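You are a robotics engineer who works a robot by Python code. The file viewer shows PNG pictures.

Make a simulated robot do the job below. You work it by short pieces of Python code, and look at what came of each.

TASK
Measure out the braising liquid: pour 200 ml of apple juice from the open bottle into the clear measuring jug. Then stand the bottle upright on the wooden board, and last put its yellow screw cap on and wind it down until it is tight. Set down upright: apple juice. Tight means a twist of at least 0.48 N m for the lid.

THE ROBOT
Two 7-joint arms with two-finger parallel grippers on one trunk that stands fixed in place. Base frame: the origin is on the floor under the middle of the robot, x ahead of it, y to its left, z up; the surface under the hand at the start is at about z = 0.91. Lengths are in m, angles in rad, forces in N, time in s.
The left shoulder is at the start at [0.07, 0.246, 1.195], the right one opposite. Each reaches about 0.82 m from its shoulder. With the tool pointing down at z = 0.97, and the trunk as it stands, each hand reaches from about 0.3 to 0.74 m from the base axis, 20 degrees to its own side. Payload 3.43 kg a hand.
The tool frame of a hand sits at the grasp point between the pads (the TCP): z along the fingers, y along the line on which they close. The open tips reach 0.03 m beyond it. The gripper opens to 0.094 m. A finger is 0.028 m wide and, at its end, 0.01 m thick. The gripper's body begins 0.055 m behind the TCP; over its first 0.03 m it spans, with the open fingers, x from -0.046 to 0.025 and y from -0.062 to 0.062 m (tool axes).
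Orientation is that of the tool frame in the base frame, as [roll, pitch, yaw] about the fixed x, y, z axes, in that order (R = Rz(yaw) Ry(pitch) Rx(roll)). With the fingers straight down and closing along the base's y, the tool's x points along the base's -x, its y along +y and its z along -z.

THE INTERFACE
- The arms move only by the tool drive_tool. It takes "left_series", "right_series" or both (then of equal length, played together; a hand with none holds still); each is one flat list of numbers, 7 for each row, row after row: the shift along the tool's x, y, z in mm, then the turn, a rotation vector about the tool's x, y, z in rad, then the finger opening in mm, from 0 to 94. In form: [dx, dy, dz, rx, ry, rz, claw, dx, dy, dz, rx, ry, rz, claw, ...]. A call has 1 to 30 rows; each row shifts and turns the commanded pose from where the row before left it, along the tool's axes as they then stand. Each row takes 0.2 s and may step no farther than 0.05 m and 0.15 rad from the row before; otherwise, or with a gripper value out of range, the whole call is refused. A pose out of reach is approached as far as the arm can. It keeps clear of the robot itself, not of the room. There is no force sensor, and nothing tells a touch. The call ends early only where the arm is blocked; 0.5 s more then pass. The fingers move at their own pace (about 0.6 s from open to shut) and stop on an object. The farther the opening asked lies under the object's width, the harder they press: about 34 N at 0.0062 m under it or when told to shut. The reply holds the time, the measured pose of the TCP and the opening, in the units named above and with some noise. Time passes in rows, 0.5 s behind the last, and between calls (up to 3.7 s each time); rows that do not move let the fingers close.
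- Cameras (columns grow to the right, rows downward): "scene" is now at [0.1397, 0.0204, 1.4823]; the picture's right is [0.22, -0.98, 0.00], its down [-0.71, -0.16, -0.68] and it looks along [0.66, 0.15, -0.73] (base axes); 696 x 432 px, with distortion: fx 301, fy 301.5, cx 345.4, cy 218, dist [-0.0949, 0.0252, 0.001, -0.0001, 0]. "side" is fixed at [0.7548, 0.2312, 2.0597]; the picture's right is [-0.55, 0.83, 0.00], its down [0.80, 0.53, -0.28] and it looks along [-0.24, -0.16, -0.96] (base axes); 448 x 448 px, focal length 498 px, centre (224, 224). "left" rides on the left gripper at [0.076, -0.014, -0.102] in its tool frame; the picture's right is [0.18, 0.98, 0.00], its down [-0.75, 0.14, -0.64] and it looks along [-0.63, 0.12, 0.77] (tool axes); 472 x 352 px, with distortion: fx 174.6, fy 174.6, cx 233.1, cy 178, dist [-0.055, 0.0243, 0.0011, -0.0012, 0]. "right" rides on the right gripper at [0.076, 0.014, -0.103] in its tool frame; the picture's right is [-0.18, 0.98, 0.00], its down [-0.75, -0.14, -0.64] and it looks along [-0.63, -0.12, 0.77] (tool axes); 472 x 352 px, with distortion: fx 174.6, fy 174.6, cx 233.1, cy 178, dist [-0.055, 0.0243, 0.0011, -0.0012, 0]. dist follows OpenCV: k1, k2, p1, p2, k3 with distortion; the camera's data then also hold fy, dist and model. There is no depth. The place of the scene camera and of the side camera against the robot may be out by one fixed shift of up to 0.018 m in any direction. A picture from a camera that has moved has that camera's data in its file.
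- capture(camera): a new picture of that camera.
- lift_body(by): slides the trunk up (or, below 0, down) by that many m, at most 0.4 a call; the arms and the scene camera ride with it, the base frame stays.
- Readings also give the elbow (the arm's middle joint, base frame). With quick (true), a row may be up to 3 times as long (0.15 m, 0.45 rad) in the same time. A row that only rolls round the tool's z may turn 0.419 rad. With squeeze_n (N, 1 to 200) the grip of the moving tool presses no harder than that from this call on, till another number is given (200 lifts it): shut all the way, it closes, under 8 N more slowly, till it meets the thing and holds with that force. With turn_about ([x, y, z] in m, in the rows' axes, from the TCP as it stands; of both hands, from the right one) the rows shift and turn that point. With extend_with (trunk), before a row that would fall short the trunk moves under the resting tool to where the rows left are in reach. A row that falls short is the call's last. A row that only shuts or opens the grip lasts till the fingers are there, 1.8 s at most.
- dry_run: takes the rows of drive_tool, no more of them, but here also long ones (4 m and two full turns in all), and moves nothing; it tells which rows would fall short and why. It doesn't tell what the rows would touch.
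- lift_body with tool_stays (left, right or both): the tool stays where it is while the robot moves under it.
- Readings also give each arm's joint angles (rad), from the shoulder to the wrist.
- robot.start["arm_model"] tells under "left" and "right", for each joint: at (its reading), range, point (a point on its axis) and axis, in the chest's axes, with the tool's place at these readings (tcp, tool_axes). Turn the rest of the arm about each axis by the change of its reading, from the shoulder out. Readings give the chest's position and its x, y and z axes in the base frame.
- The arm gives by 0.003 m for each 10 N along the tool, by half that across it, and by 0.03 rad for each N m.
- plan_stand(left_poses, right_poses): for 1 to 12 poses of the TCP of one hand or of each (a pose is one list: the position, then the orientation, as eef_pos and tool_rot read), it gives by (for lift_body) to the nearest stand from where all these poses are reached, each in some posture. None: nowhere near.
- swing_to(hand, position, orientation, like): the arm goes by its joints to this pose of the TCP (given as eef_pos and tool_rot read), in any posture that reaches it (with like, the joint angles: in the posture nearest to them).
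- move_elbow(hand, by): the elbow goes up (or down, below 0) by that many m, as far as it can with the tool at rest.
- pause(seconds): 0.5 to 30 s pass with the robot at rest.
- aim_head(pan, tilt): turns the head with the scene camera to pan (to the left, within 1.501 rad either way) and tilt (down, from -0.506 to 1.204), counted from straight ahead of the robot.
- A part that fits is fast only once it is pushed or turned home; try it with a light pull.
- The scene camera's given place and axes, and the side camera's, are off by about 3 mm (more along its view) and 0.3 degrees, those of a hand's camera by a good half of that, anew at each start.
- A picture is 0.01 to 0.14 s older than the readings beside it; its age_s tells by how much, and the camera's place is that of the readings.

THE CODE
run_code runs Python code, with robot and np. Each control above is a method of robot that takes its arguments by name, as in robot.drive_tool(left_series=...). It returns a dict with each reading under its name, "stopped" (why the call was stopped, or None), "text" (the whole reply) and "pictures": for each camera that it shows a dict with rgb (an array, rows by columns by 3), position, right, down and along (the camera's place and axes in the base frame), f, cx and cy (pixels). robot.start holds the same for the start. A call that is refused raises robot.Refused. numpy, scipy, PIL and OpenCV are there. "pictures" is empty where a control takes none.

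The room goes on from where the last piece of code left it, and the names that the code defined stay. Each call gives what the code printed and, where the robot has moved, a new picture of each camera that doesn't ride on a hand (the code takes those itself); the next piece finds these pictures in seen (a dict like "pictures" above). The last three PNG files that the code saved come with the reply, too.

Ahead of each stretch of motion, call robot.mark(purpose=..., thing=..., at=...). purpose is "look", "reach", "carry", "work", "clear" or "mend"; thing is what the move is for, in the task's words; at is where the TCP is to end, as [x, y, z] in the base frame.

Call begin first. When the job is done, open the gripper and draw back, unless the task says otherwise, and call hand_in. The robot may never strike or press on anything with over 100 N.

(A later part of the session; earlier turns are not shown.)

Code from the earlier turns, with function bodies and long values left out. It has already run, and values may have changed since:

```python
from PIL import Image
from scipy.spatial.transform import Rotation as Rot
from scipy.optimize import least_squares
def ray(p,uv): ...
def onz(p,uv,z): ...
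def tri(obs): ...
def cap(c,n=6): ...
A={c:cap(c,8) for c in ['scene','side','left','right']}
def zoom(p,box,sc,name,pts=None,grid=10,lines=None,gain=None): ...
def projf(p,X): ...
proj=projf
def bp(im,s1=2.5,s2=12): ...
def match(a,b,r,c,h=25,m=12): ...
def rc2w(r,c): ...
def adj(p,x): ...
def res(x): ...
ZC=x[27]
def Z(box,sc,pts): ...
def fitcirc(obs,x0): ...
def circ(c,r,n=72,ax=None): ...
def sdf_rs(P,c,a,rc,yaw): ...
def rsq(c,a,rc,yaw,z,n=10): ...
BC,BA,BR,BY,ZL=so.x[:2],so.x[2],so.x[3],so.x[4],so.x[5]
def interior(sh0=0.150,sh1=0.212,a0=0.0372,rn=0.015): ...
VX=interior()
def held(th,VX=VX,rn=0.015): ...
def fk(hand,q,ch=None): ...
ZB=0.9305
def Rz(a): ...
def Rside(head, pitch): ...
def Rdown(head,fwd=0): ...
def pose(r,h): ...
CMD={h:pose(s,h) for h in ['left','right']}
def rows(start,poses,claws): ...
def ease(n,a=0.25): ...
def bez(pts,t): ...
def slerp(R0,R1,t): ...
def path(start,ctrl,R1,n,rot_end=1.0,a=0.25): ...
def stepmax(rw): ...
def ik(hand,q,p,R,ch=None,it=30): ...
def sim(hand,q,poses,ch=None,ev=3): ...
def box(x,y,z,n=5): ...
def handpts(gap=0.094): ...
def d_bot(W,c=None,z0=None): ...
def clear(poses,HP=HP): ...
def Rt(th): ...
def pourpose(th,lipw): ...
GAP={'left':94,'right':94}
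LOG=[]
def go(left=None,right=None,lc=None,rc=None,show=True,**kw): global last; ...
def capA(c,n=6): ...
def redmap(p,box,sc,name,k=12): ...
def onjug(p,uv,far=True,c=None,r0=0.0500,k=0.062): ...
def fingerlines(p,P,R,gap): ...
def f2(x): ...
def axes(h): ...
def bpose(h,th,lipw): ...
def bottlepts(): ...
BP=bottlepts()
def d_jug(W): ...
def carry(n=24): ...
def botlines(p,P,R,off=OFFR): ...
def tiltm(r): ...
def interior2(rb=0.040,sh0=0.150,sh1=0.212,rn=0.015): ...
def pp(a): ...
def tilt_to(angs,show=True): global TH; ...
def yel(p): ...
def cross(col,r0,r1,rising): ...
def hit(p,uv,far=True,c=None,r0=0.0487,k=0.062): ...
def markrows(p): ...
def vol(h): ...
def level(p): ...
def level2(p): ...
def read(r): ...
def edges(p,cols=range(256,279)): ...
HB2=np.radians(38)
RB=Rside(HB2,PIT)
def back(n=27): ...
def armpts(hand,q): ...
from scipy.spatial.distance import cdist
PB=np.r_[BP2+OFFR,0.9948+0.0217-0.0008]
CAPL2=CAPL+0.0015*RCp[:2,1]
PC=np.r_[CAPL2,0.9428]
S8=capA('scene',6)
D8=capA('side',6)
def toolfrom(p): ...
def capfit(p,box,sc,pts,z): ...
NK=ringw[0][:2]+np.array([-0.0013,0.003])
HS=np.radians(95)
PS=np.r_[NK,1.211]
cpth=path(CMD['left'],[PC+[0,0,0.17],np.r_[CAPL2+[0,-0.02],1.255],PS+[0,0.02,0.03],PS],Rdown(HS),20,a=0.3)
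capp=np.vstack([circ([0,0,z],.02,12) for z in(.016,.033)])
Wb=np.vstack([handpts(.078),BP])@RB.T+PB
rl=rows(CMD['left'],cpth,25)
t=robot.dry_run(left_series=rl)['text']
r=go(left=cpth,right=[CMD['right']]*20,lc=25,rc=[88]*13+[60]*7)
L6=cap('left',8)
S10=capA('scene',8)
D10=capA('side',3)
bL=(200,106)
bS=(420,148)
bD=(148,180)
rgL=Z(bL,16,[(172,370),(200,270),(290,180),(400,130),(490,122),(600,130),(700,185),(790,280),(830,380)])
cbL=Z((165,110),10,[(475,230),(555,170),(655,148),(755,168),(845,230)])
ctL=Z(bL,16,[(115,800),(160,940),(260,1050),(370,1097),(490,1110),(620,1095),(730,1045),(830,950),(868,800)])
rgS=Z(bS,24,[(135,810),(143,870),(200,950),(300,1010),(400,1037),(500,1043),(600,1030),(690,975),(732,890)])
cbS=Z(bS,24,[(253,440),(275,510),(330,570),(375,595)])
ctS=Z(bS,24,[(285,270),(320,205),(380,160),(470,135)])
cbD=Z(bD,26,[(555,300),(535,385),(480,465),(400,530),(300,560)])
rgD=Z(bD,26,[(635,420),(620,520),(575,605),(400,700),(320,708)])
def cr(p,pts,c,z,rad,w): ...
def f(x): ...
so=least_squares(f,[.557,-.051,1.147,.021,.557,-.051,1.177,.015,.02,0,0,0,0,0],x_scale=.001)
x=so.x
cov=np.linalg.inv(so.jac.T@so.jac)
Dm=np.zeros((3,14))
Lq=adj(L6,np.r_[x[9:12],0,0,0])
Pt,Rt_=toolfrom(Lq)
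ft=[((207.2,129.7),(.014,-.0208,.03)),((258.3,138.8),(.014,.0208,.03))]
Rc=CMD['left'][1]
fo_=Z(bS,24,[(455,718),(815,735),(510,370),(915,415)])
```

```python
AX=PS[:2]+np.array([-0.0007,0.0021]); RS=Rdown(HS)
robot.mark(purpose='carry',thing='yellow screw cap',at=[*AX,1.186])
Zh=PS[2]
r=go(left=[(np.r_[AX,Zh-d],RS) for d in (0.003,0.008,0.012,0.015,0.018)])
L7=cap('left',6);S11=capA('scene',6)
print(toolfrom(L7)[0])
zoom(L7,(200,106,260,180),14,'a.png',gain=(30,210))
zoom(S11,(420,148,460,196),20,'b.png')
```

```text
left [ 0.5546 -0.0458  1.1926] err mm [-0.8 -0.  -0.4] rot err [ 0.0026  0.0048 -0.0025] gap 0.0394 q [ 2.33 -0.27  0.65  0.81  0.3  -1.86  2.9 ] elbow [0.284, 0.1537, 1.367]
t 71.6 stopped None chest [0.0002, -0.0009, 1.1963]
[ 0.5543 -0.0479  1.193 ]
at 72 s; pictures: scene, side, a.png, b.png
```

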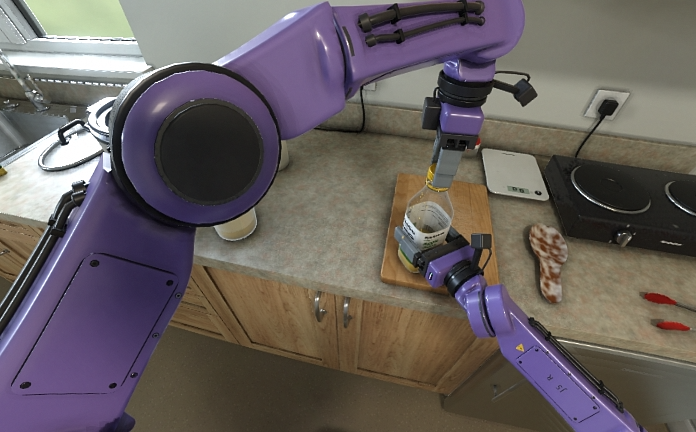

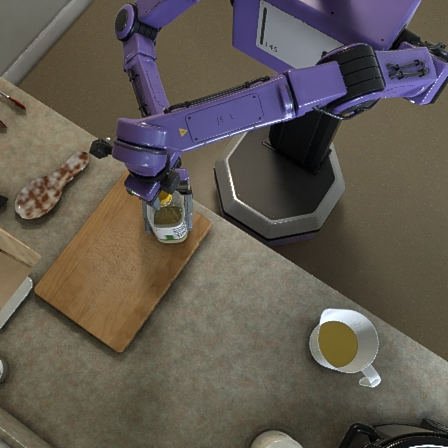

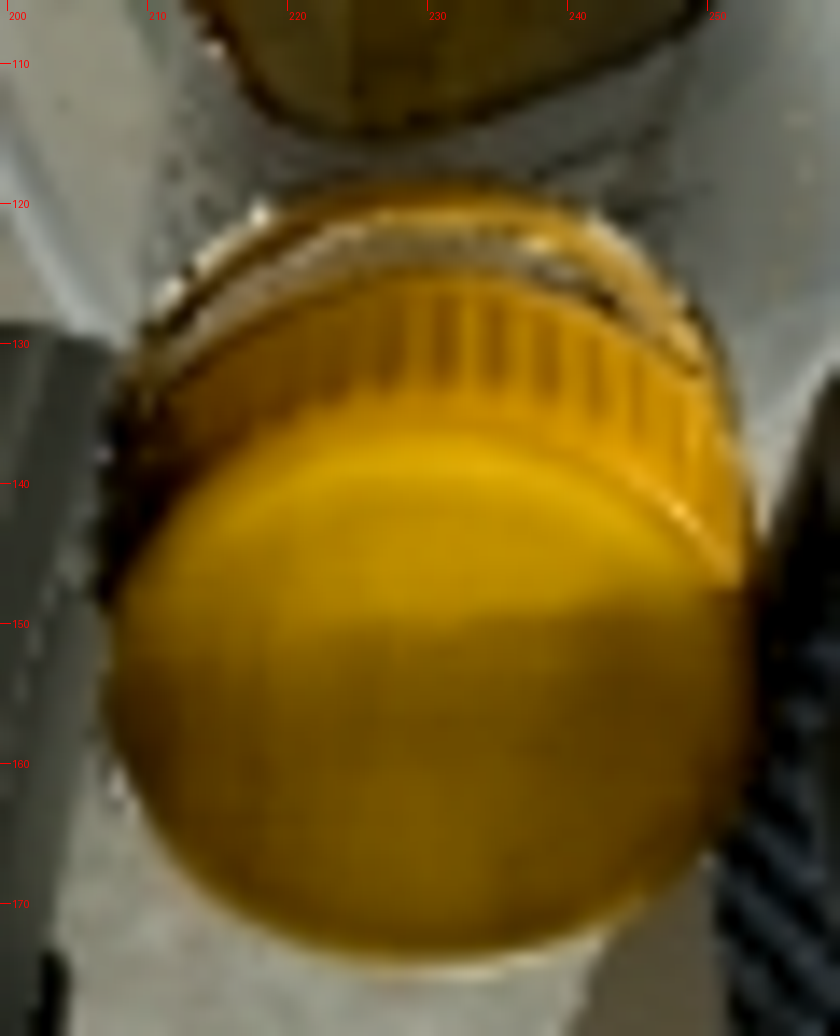

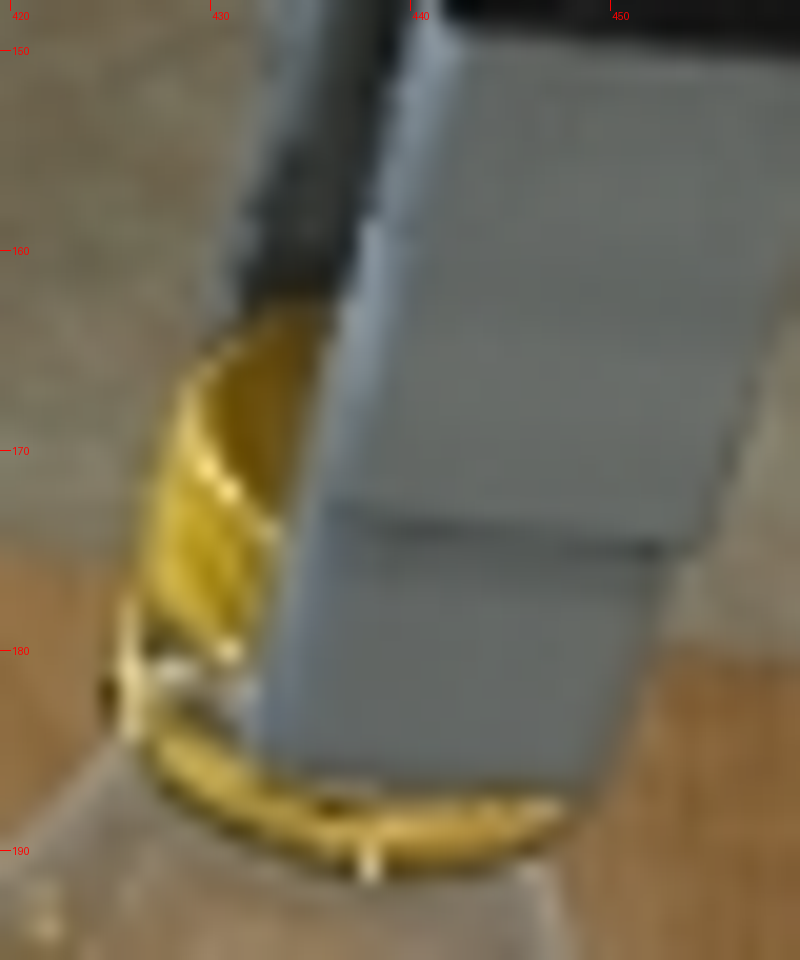

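```python
AX=AX+np.array([0.0006,0])
r=go(left=[(np.r_[AX,Zh-d],RS) for d in (0.0205,0.023,0.025,0.0265)])
print('right',r['right_eef_pos'],r['right_tool_rot'])
L8=cap('left',6);S12=capA('scene',6)
print(toolfrom(L8)[0])
zoom(L8,(200,106,260,180),14,'a.png',gain=(30,210))
zoom(S12,(420,148,460,196),20,'b.png')
```

```text
left [ 0.554  -0.0468  1.1882] err mm [-2.  -1.   3.7] rot err [ 0.0017  0.0038 -0.0025] gap 0.0394 q [ 2.33 -0.27  0.65  0.83  0.29 -1.84  2.89] elbow [0.286, 0.152, 1.3682]
t 72.7 stopped None chest [-0.0, -0.0008, 1.196]
right [0.5543, -0.0468, 1.0162] [-3.103, -1.52, 0.623]
[ 0.5548 -0.0474  1.1882]
at 73 s; pictures: scene, side, a.png, b.png
```

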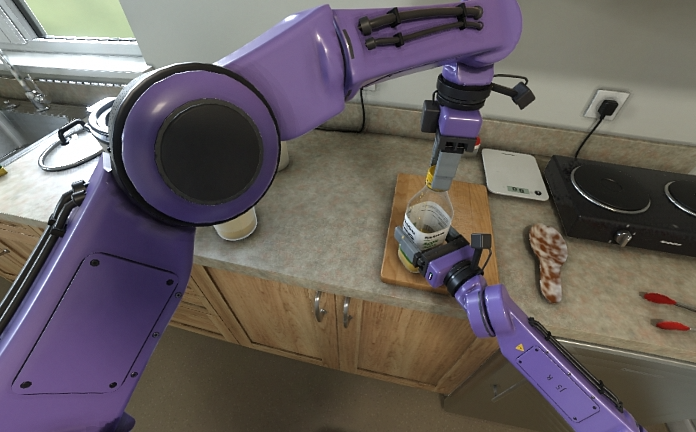

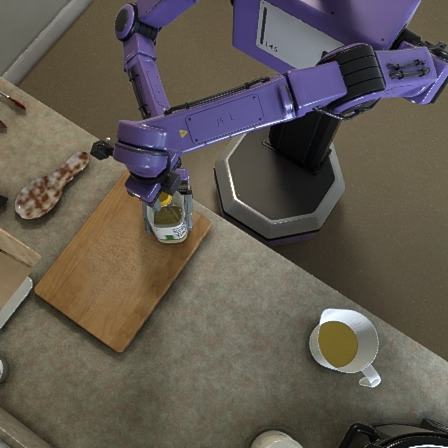

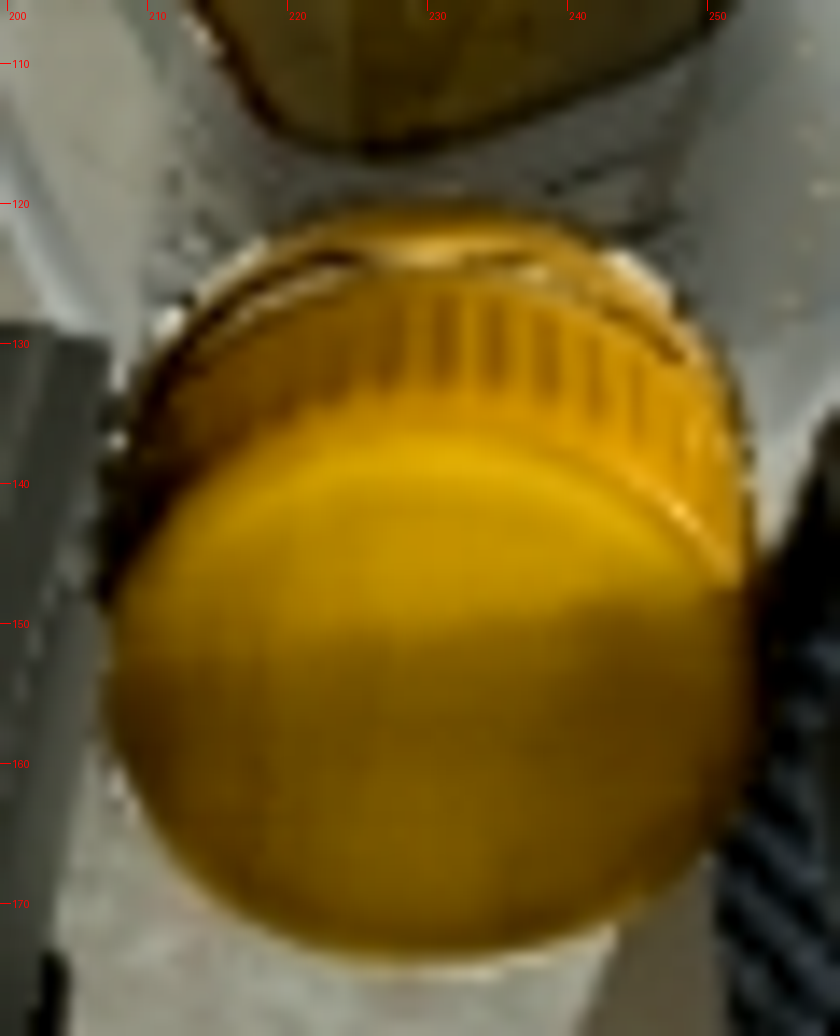

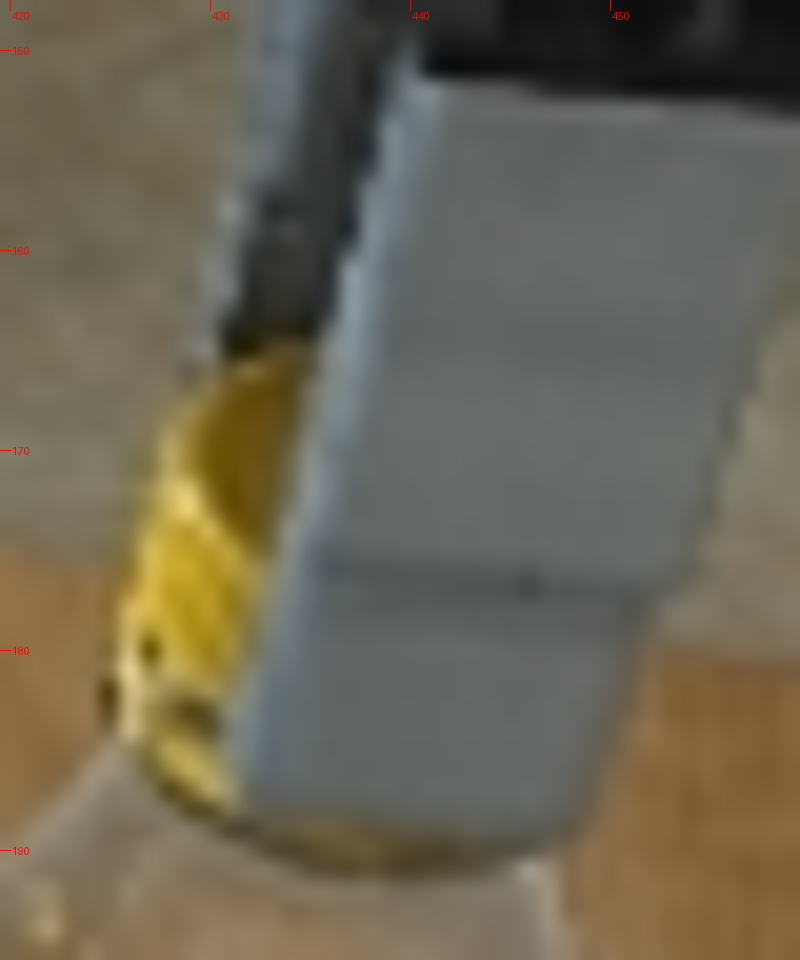

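```python
ZS=Zh-0.0265; ANG=0.0; SL=[]
def turn(steps,show=True):
    global ANG
    rw=[]
    for d in steps: rw+=[0,0,0,0,0,float(d),GAP['left']]
    r=robot.drive_tool(left_series=rw); LOG.append(r)
    ANG+=sum(steps); CMD['left']=(CMD['left'][0],CMD['left'][1]@Rz(sum(steps)))
    p,R=pose(r,'left');pr_,Rr_=pose(r,'right')
    e=Rot.from_matrix(R@CMD['left'][1].T).as_rotvec(); er=Rot.from_matrix(Rr_@CMD['right'][1].T).as_rotvec()
    print('deg',round(np.degrees(ANG)),'L',p,'err',((p-CMD['left'][0])*1000).round(1),'rot',e.round(4),'gap',r['left_finger_gap'],'| R',((pr_-CMD['right'][0])*1000).round(1),er.round(4),r['right_finger_gap'],'q',np.round(r['left_joint angles'],2),r['stopped'])
    return r
steps=[0.12,0.25]+[0.33]*11+[0.19]
print(robot.dry_run(left_series=[v for d in steps+[0.3]*6 for v in (0,0,0,0,0,d,25)])['text'])
robot.mark(purpose='work',thing='yellow screw cap',at=[*AX,ZS])
r=turn(steps)
L9=cap('left',5);S13=capA('scene',5);R8=cap('right',3)
zoom(L9,(200,106,260,180),14,'a.png',gain=(30,210))
zoom(S13,(415,148,465,196),20,'b.png')
zoom(R8,(0,0,472,352),2,'c.png',grid=50)
```

```text
every row is in reach
deg 240 L [ 0.5548 -0.0469  1.1871] err [-1.2 -1.1  2.6] rot [-0.0001  0.0012 -0.0007] gap 0.0394 | R [-0.3  0.1  0.5] [ 0.0039  0.0021 -0.0027] 0.0777 q [ 1.94 -0.07  1.54  0.83 -0.46 -2.22 -0.82] None
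at 76 s; pictures: scene, side, a.png, b.png, c.png
```

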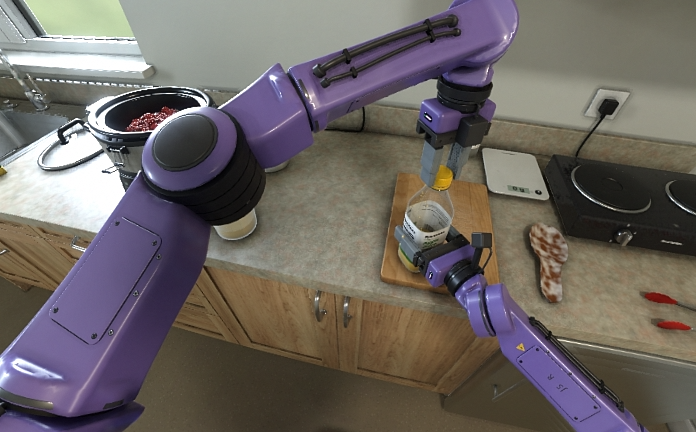

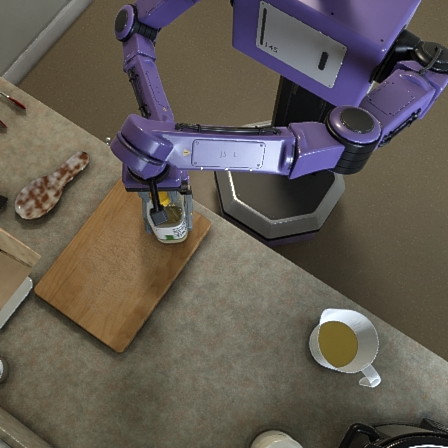

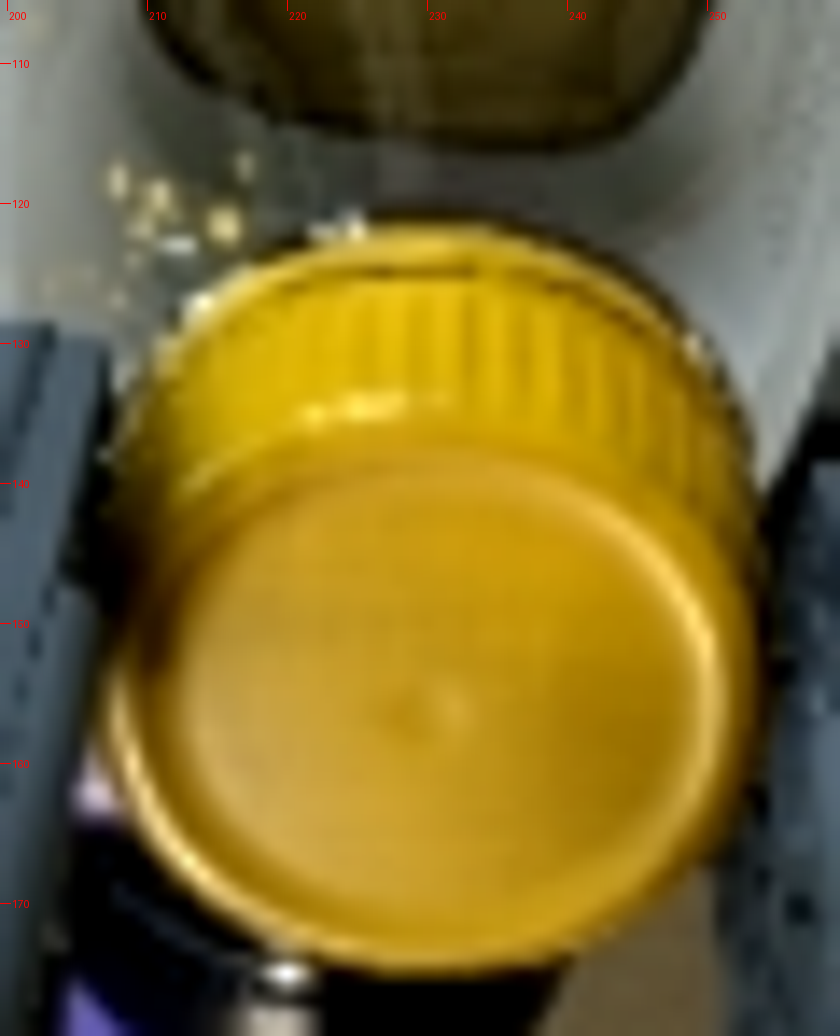

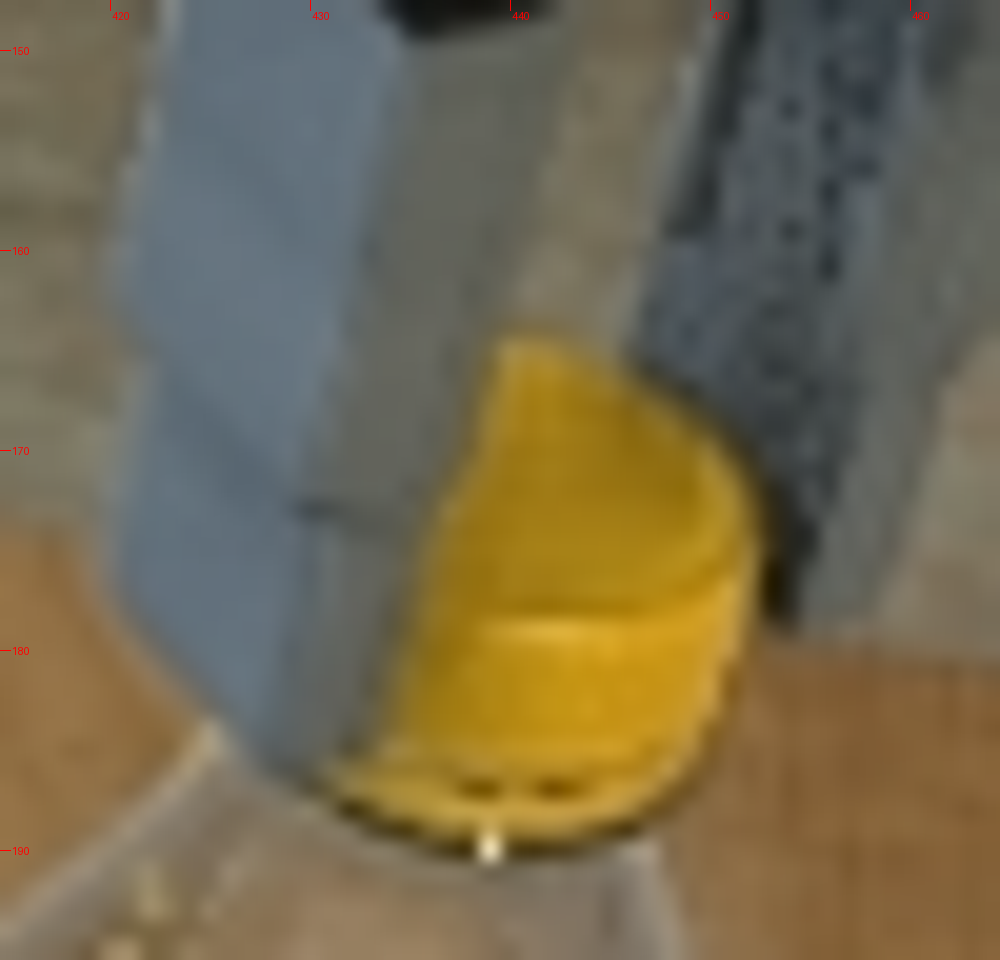

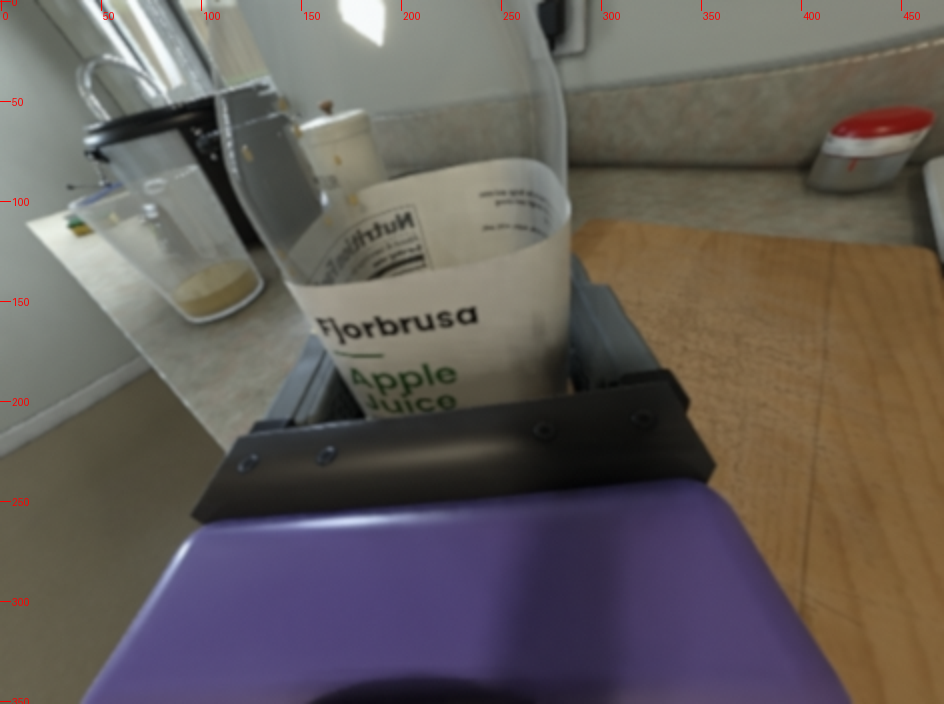

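```python
def lag(r): return Rot.from_matrix(pose(r,'left')[1]@CMD['left'][1].T).as_rotvec()[2]
ims=[zoom(L9,(204,116,258,150),8,None,grid=0)]
for i in range(4):
    r=turn([0.17,0.2,0.15])
    p=cap('left',3); ims.append(zoom(p,(204,116,258,150),8,None,grid=0))
    if lag(r)>0.008 or r['stopped']: break
Image.fromarray(np.vstack([np.array(i) for i in ims])).save('a.png')
S14=capA('scene',4);R9=cap('right',3)
zoom(S14,(415,148,465,196),16,'b.png');zoom(R9,(0,0,472,352),2,'c.png',grid=50)
print([l for l in r['text'].split('\n') if 'allow' in l])
```

```text
deg 270 L [ 0.556  -0.0454  1.1851] err [0.  0.4 0.6] rot [-0.008   0.0032  0.0274] gap 0.0394 | R [-0.2  0.4  0.5] [ 0.0005  0.0009 -0.0337] 0.0777 q [ 1.88 -0.06  1.66  0.84 -0.53 -2.3  -1.24] None
["left joints allow a turn about the tool's z of: [2.094, -4.712]"]
at 77 s; pictures: scene, side, a.png, b.png, c.png
```

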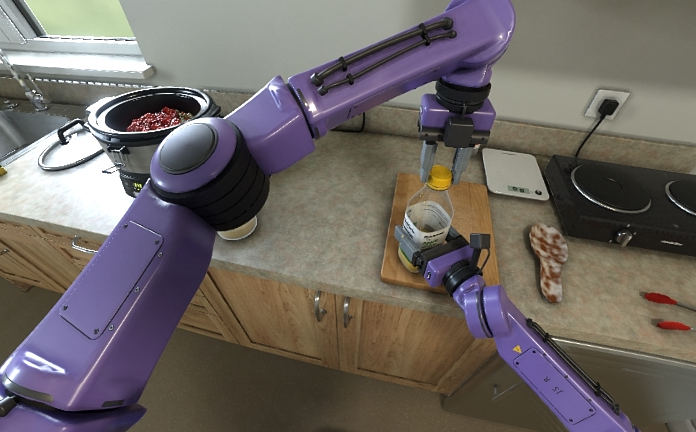

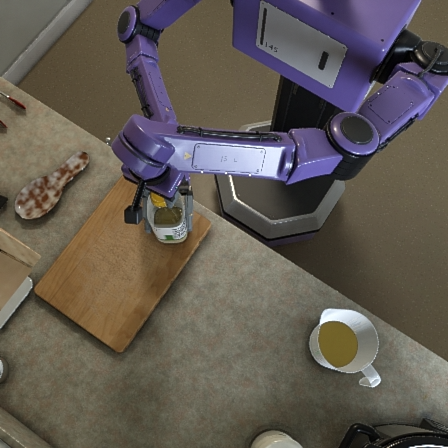

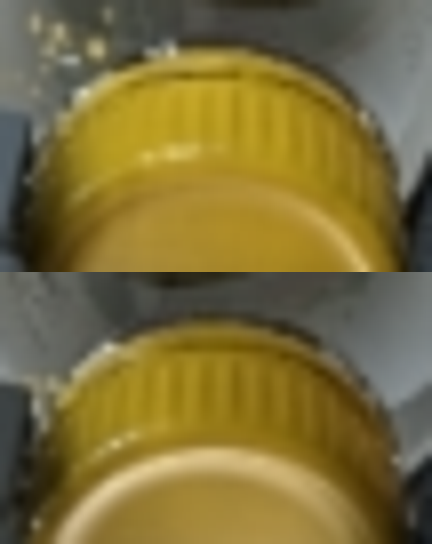

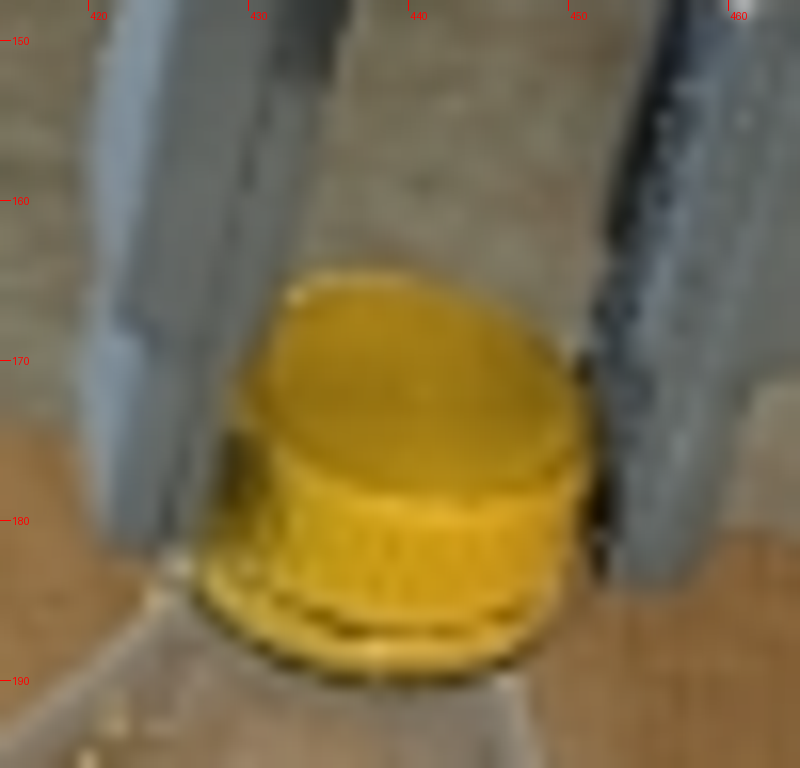

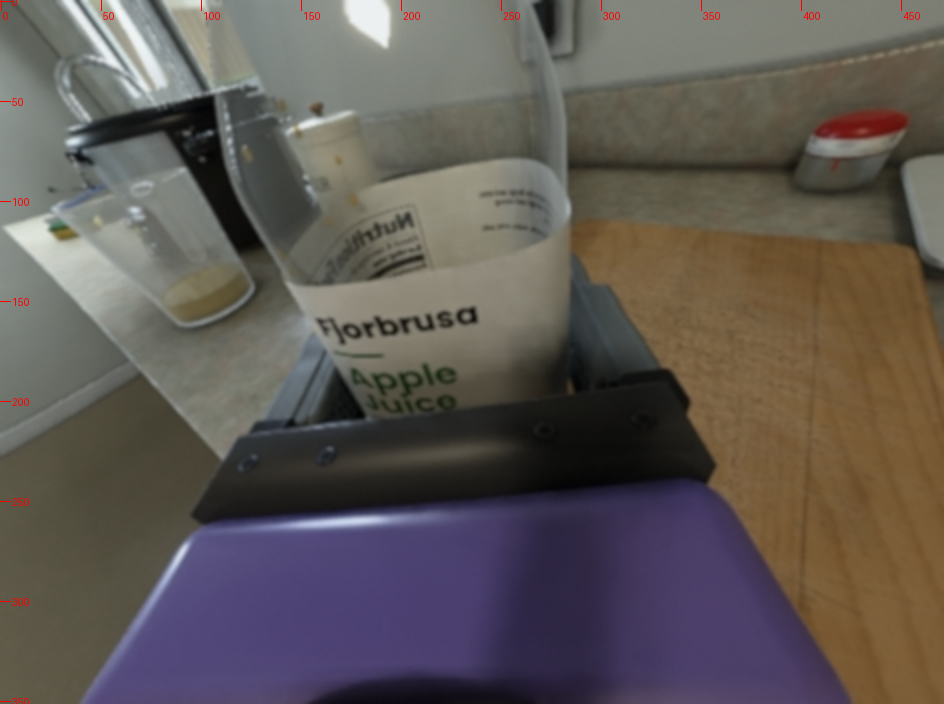

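```python
pl0,Rl0=CMD['left']; pr0,Rr0=CMD['right']
PLe=np.array([0.50,0.07,1.265]); PRe=pr0-0.125*Rr0[:,2]+[0,0,0.04]
lp=[CMD['left']]*2+path(CMD['left'],[pl0+[0,0,0.05],pl0+[-0.01,0.02,0.08],PLe],Rl0,12,a=0.35)
rp=[CMD['right']]*5+path(CMD['right'],[pr0-0.05*Rr0[:,2],pr0-0.09*Rr0[:,2]+[0,0,0.005],PRe],Rr0,9,a=0.35)
lc=[70,70]+[80]*12; rc=[60,60,94,94,94]+[94]*9
rl=rows(CMD['left'],lp,lc);rr=rows(CMD['right'],rp,rc);t=robot.dry_run(left_series=rl,right_series=rr)['text'];print(t,stepmax(rl),stepmax(rr));assert t.startswith('every row')
robot.mark(purpose='clear',thing='apple juice',at=PRe.tolist())
r=go(left=lp,right=rp,lc=lc,rc=rc)
S15=capA('scene',6);D15=capA('side',6);R10=cap('right',5);L10=cap('left',4)
zoom(S15,(375,150,495,300),7,'a.png');zoom(R10,(0,0,472,352),3,'b.png',grid=50);zoom(D15,(100,150,400,400),4,'c.png',grid=50)
```

```text
every row is in reach (np.float64(24.2), np.float64(0.0)) (np.float64(20.7), np.float64(0.0))
left [0.5016 0.0685 1.265 ] err mm [ 1.6 -1.5  0. ] rot err [0.0012 0.0041 0.0033] gap 0.0802 q [ 2.06  0.36  1.65  1.3  -0.19 -2.5  -1.04] elbow [0.3186, 0.3217, 1.3266]
right [ 0.4554 -0.1264  1.0626] err mm [-0.9 -2.5  0.4] rot err [ 0.0034  0.0006 -0.0027] gap 0.0937 q [ 0.11  1.22  2.58  2.47 -0.48  0.41  1.29] elbow [0.1081, -0.5122, 1.0815]
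t 80.9 stopped None chest [-0.0003, 0.0005, 1.1941]
at 81 s; pictures: scene, side, a.png, b.png, c.png
```

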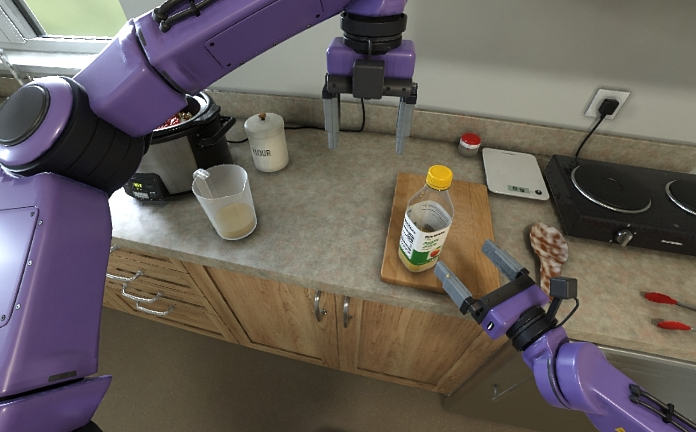

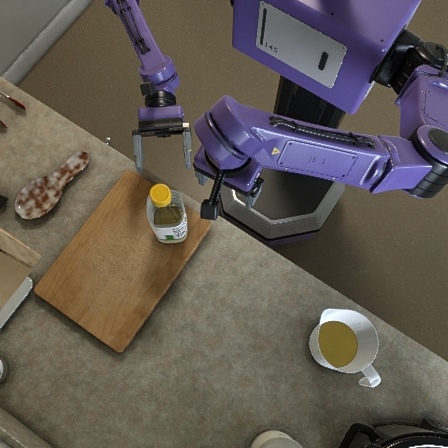

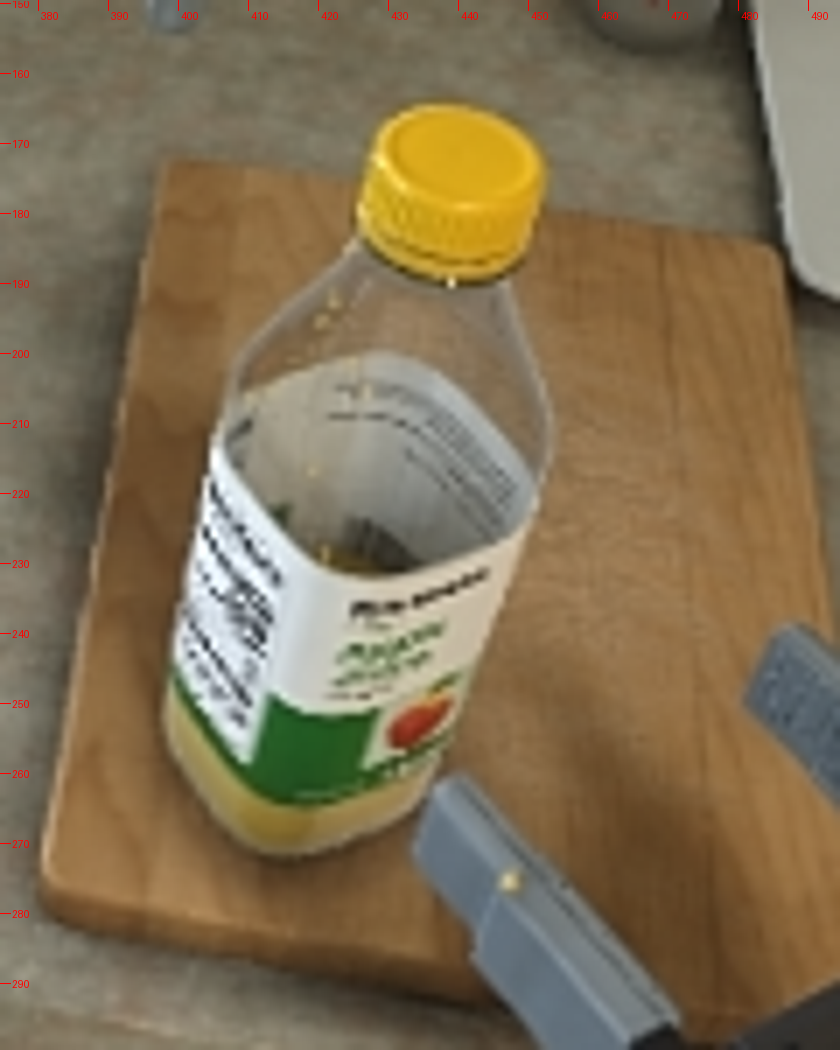

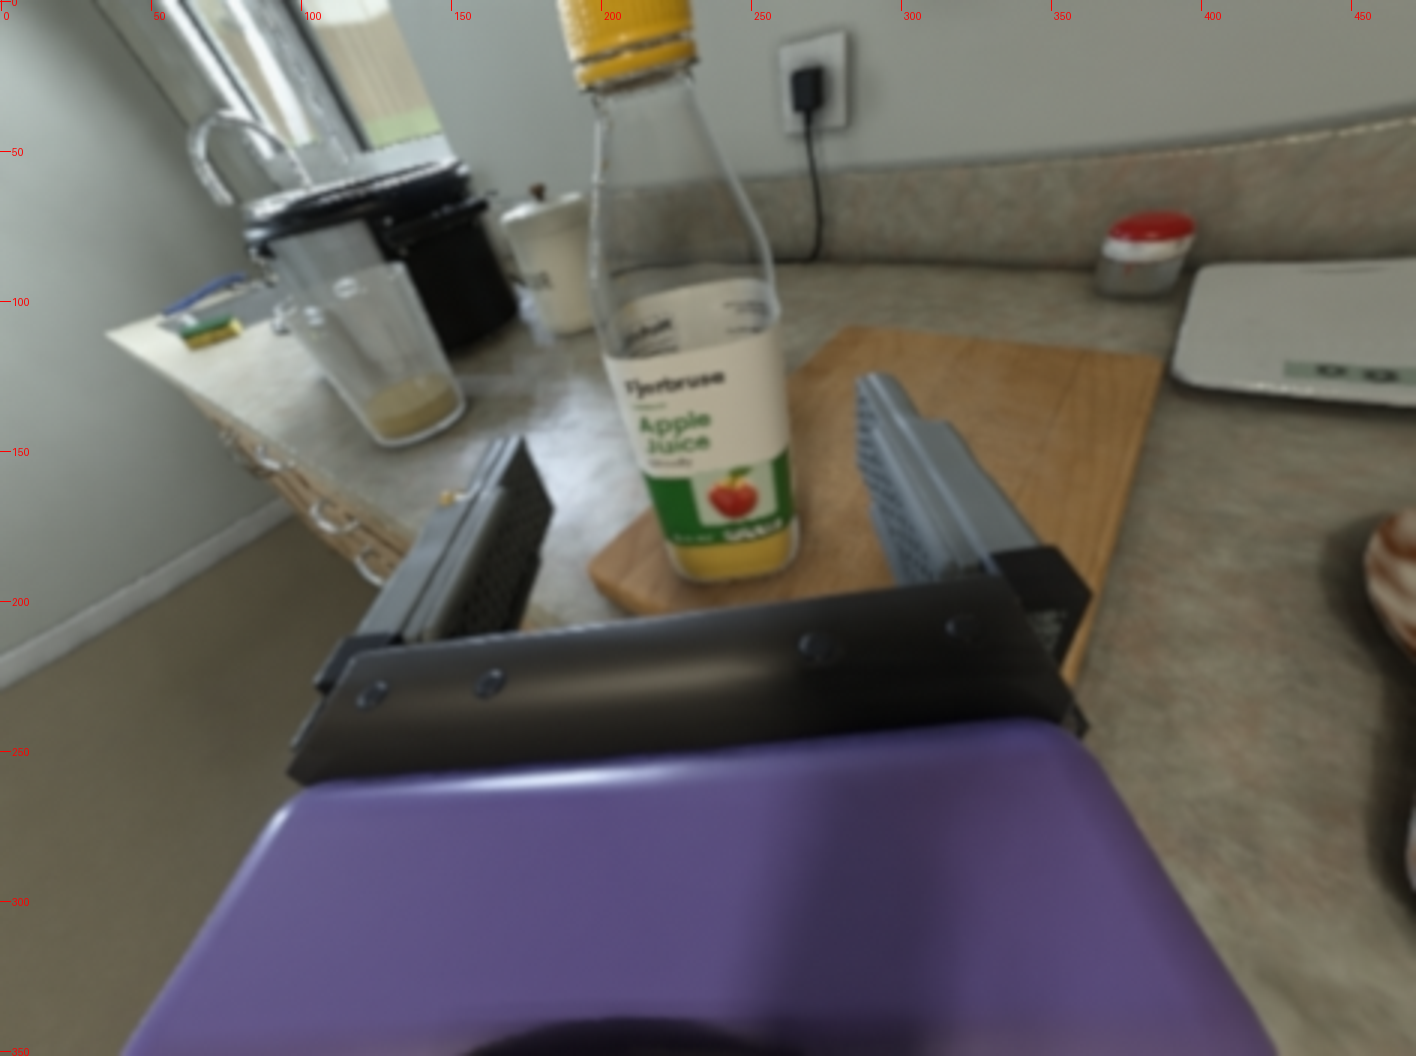

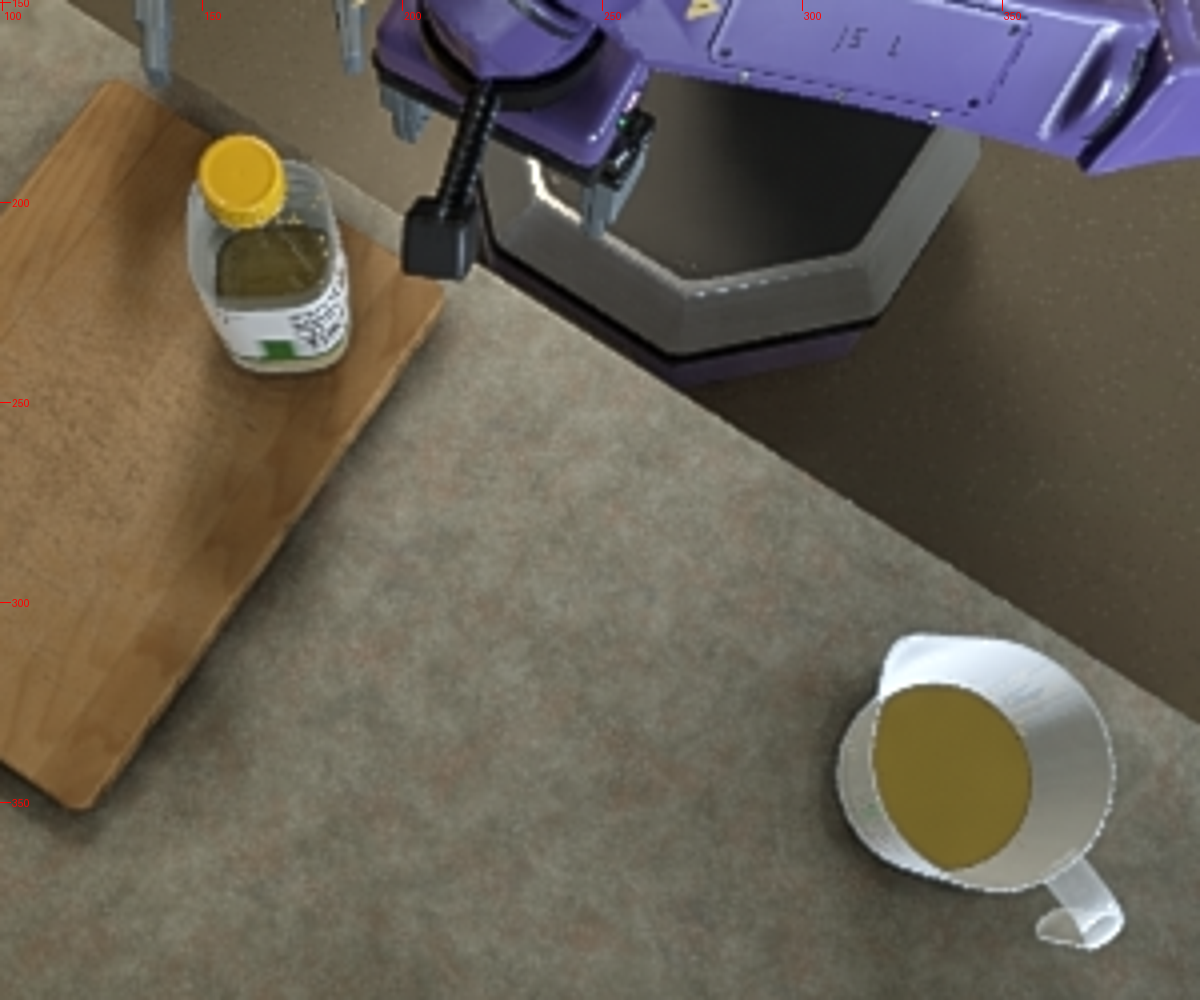

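```python
c_=np.array([0.5567,-0.0505])
for p,pts in((D8,Z((140,180),14,[(400,378),(500,378),(320,385)])),(S8,Z((380,155),7,[(300,512),(335,520),(360,535)]))):
    g=least_squares(lambda z:sdf_rs(np.array([onz(p,q,z[0]) for q in pts]),c_,BA-.0015,BR-.0015,HB2),[0.98])
    h=g.x[0]-ZB; print('level',round(h,4),'poured ~',round(((VX[:,1]<1.0013-ZC).sum()-(VX[:,1]<h).sum())/1000))
a=A['scene']['rgb'].astype(int);b=S15['rgb'].astype(int)
Image.fromarray(np.vstack([A['scene']['rgb'][90:340],S15['rgb'][90:340]])).resize((1392,1000),Image.BICUBIC).save('a.png')
```

```text
level 0.0456 poured ~ 234
level 0.0561 poured ~ 184
at 81 s; pictures: a.png
```

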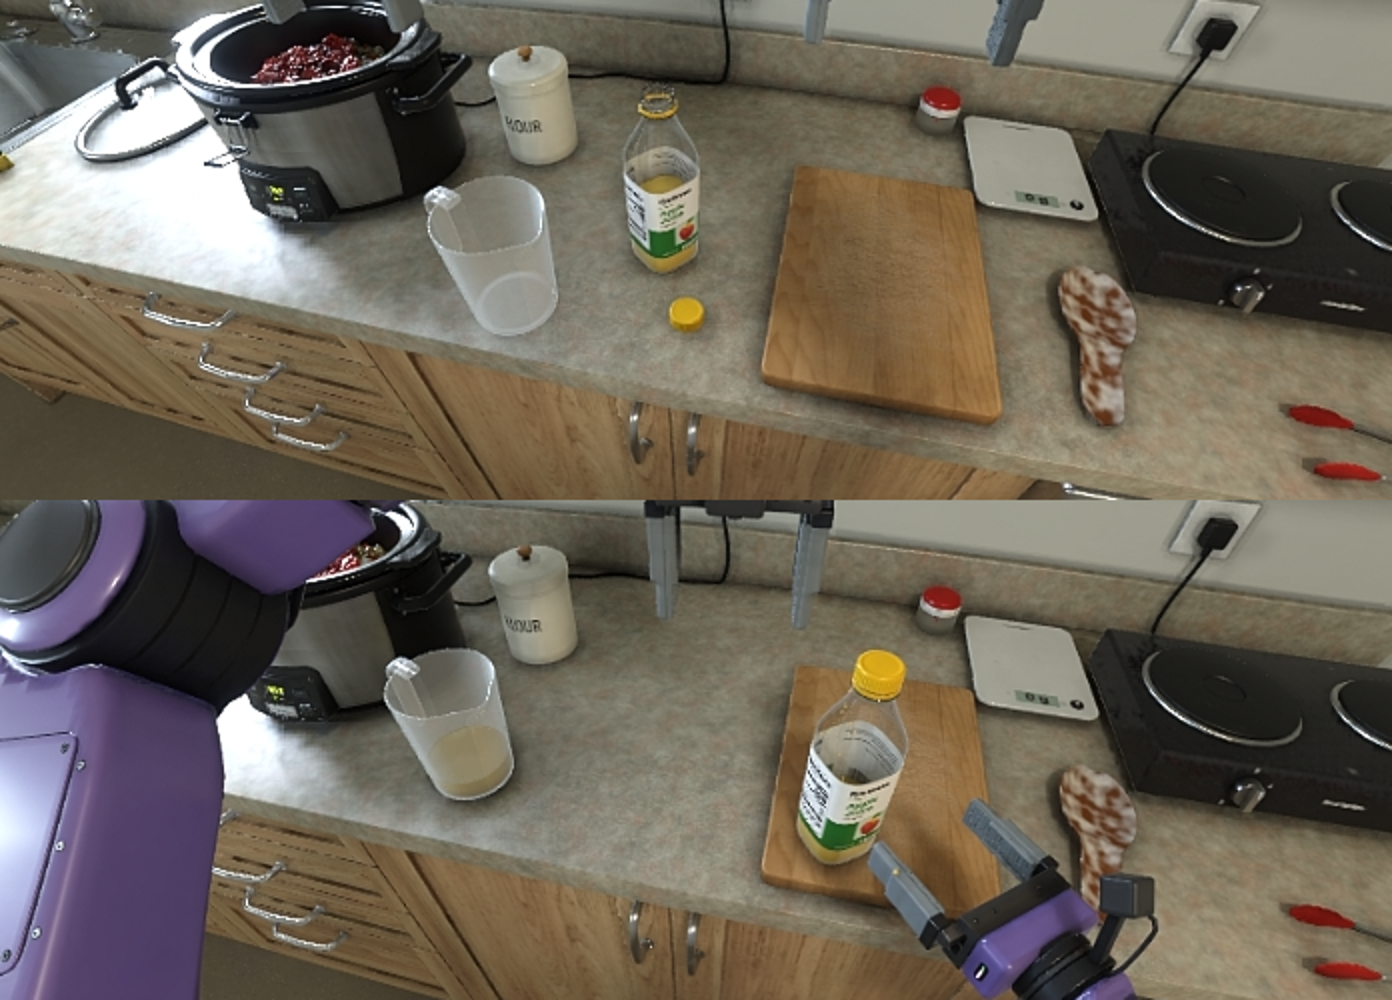

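Request:
hand_in()

```text
Handed in.
```

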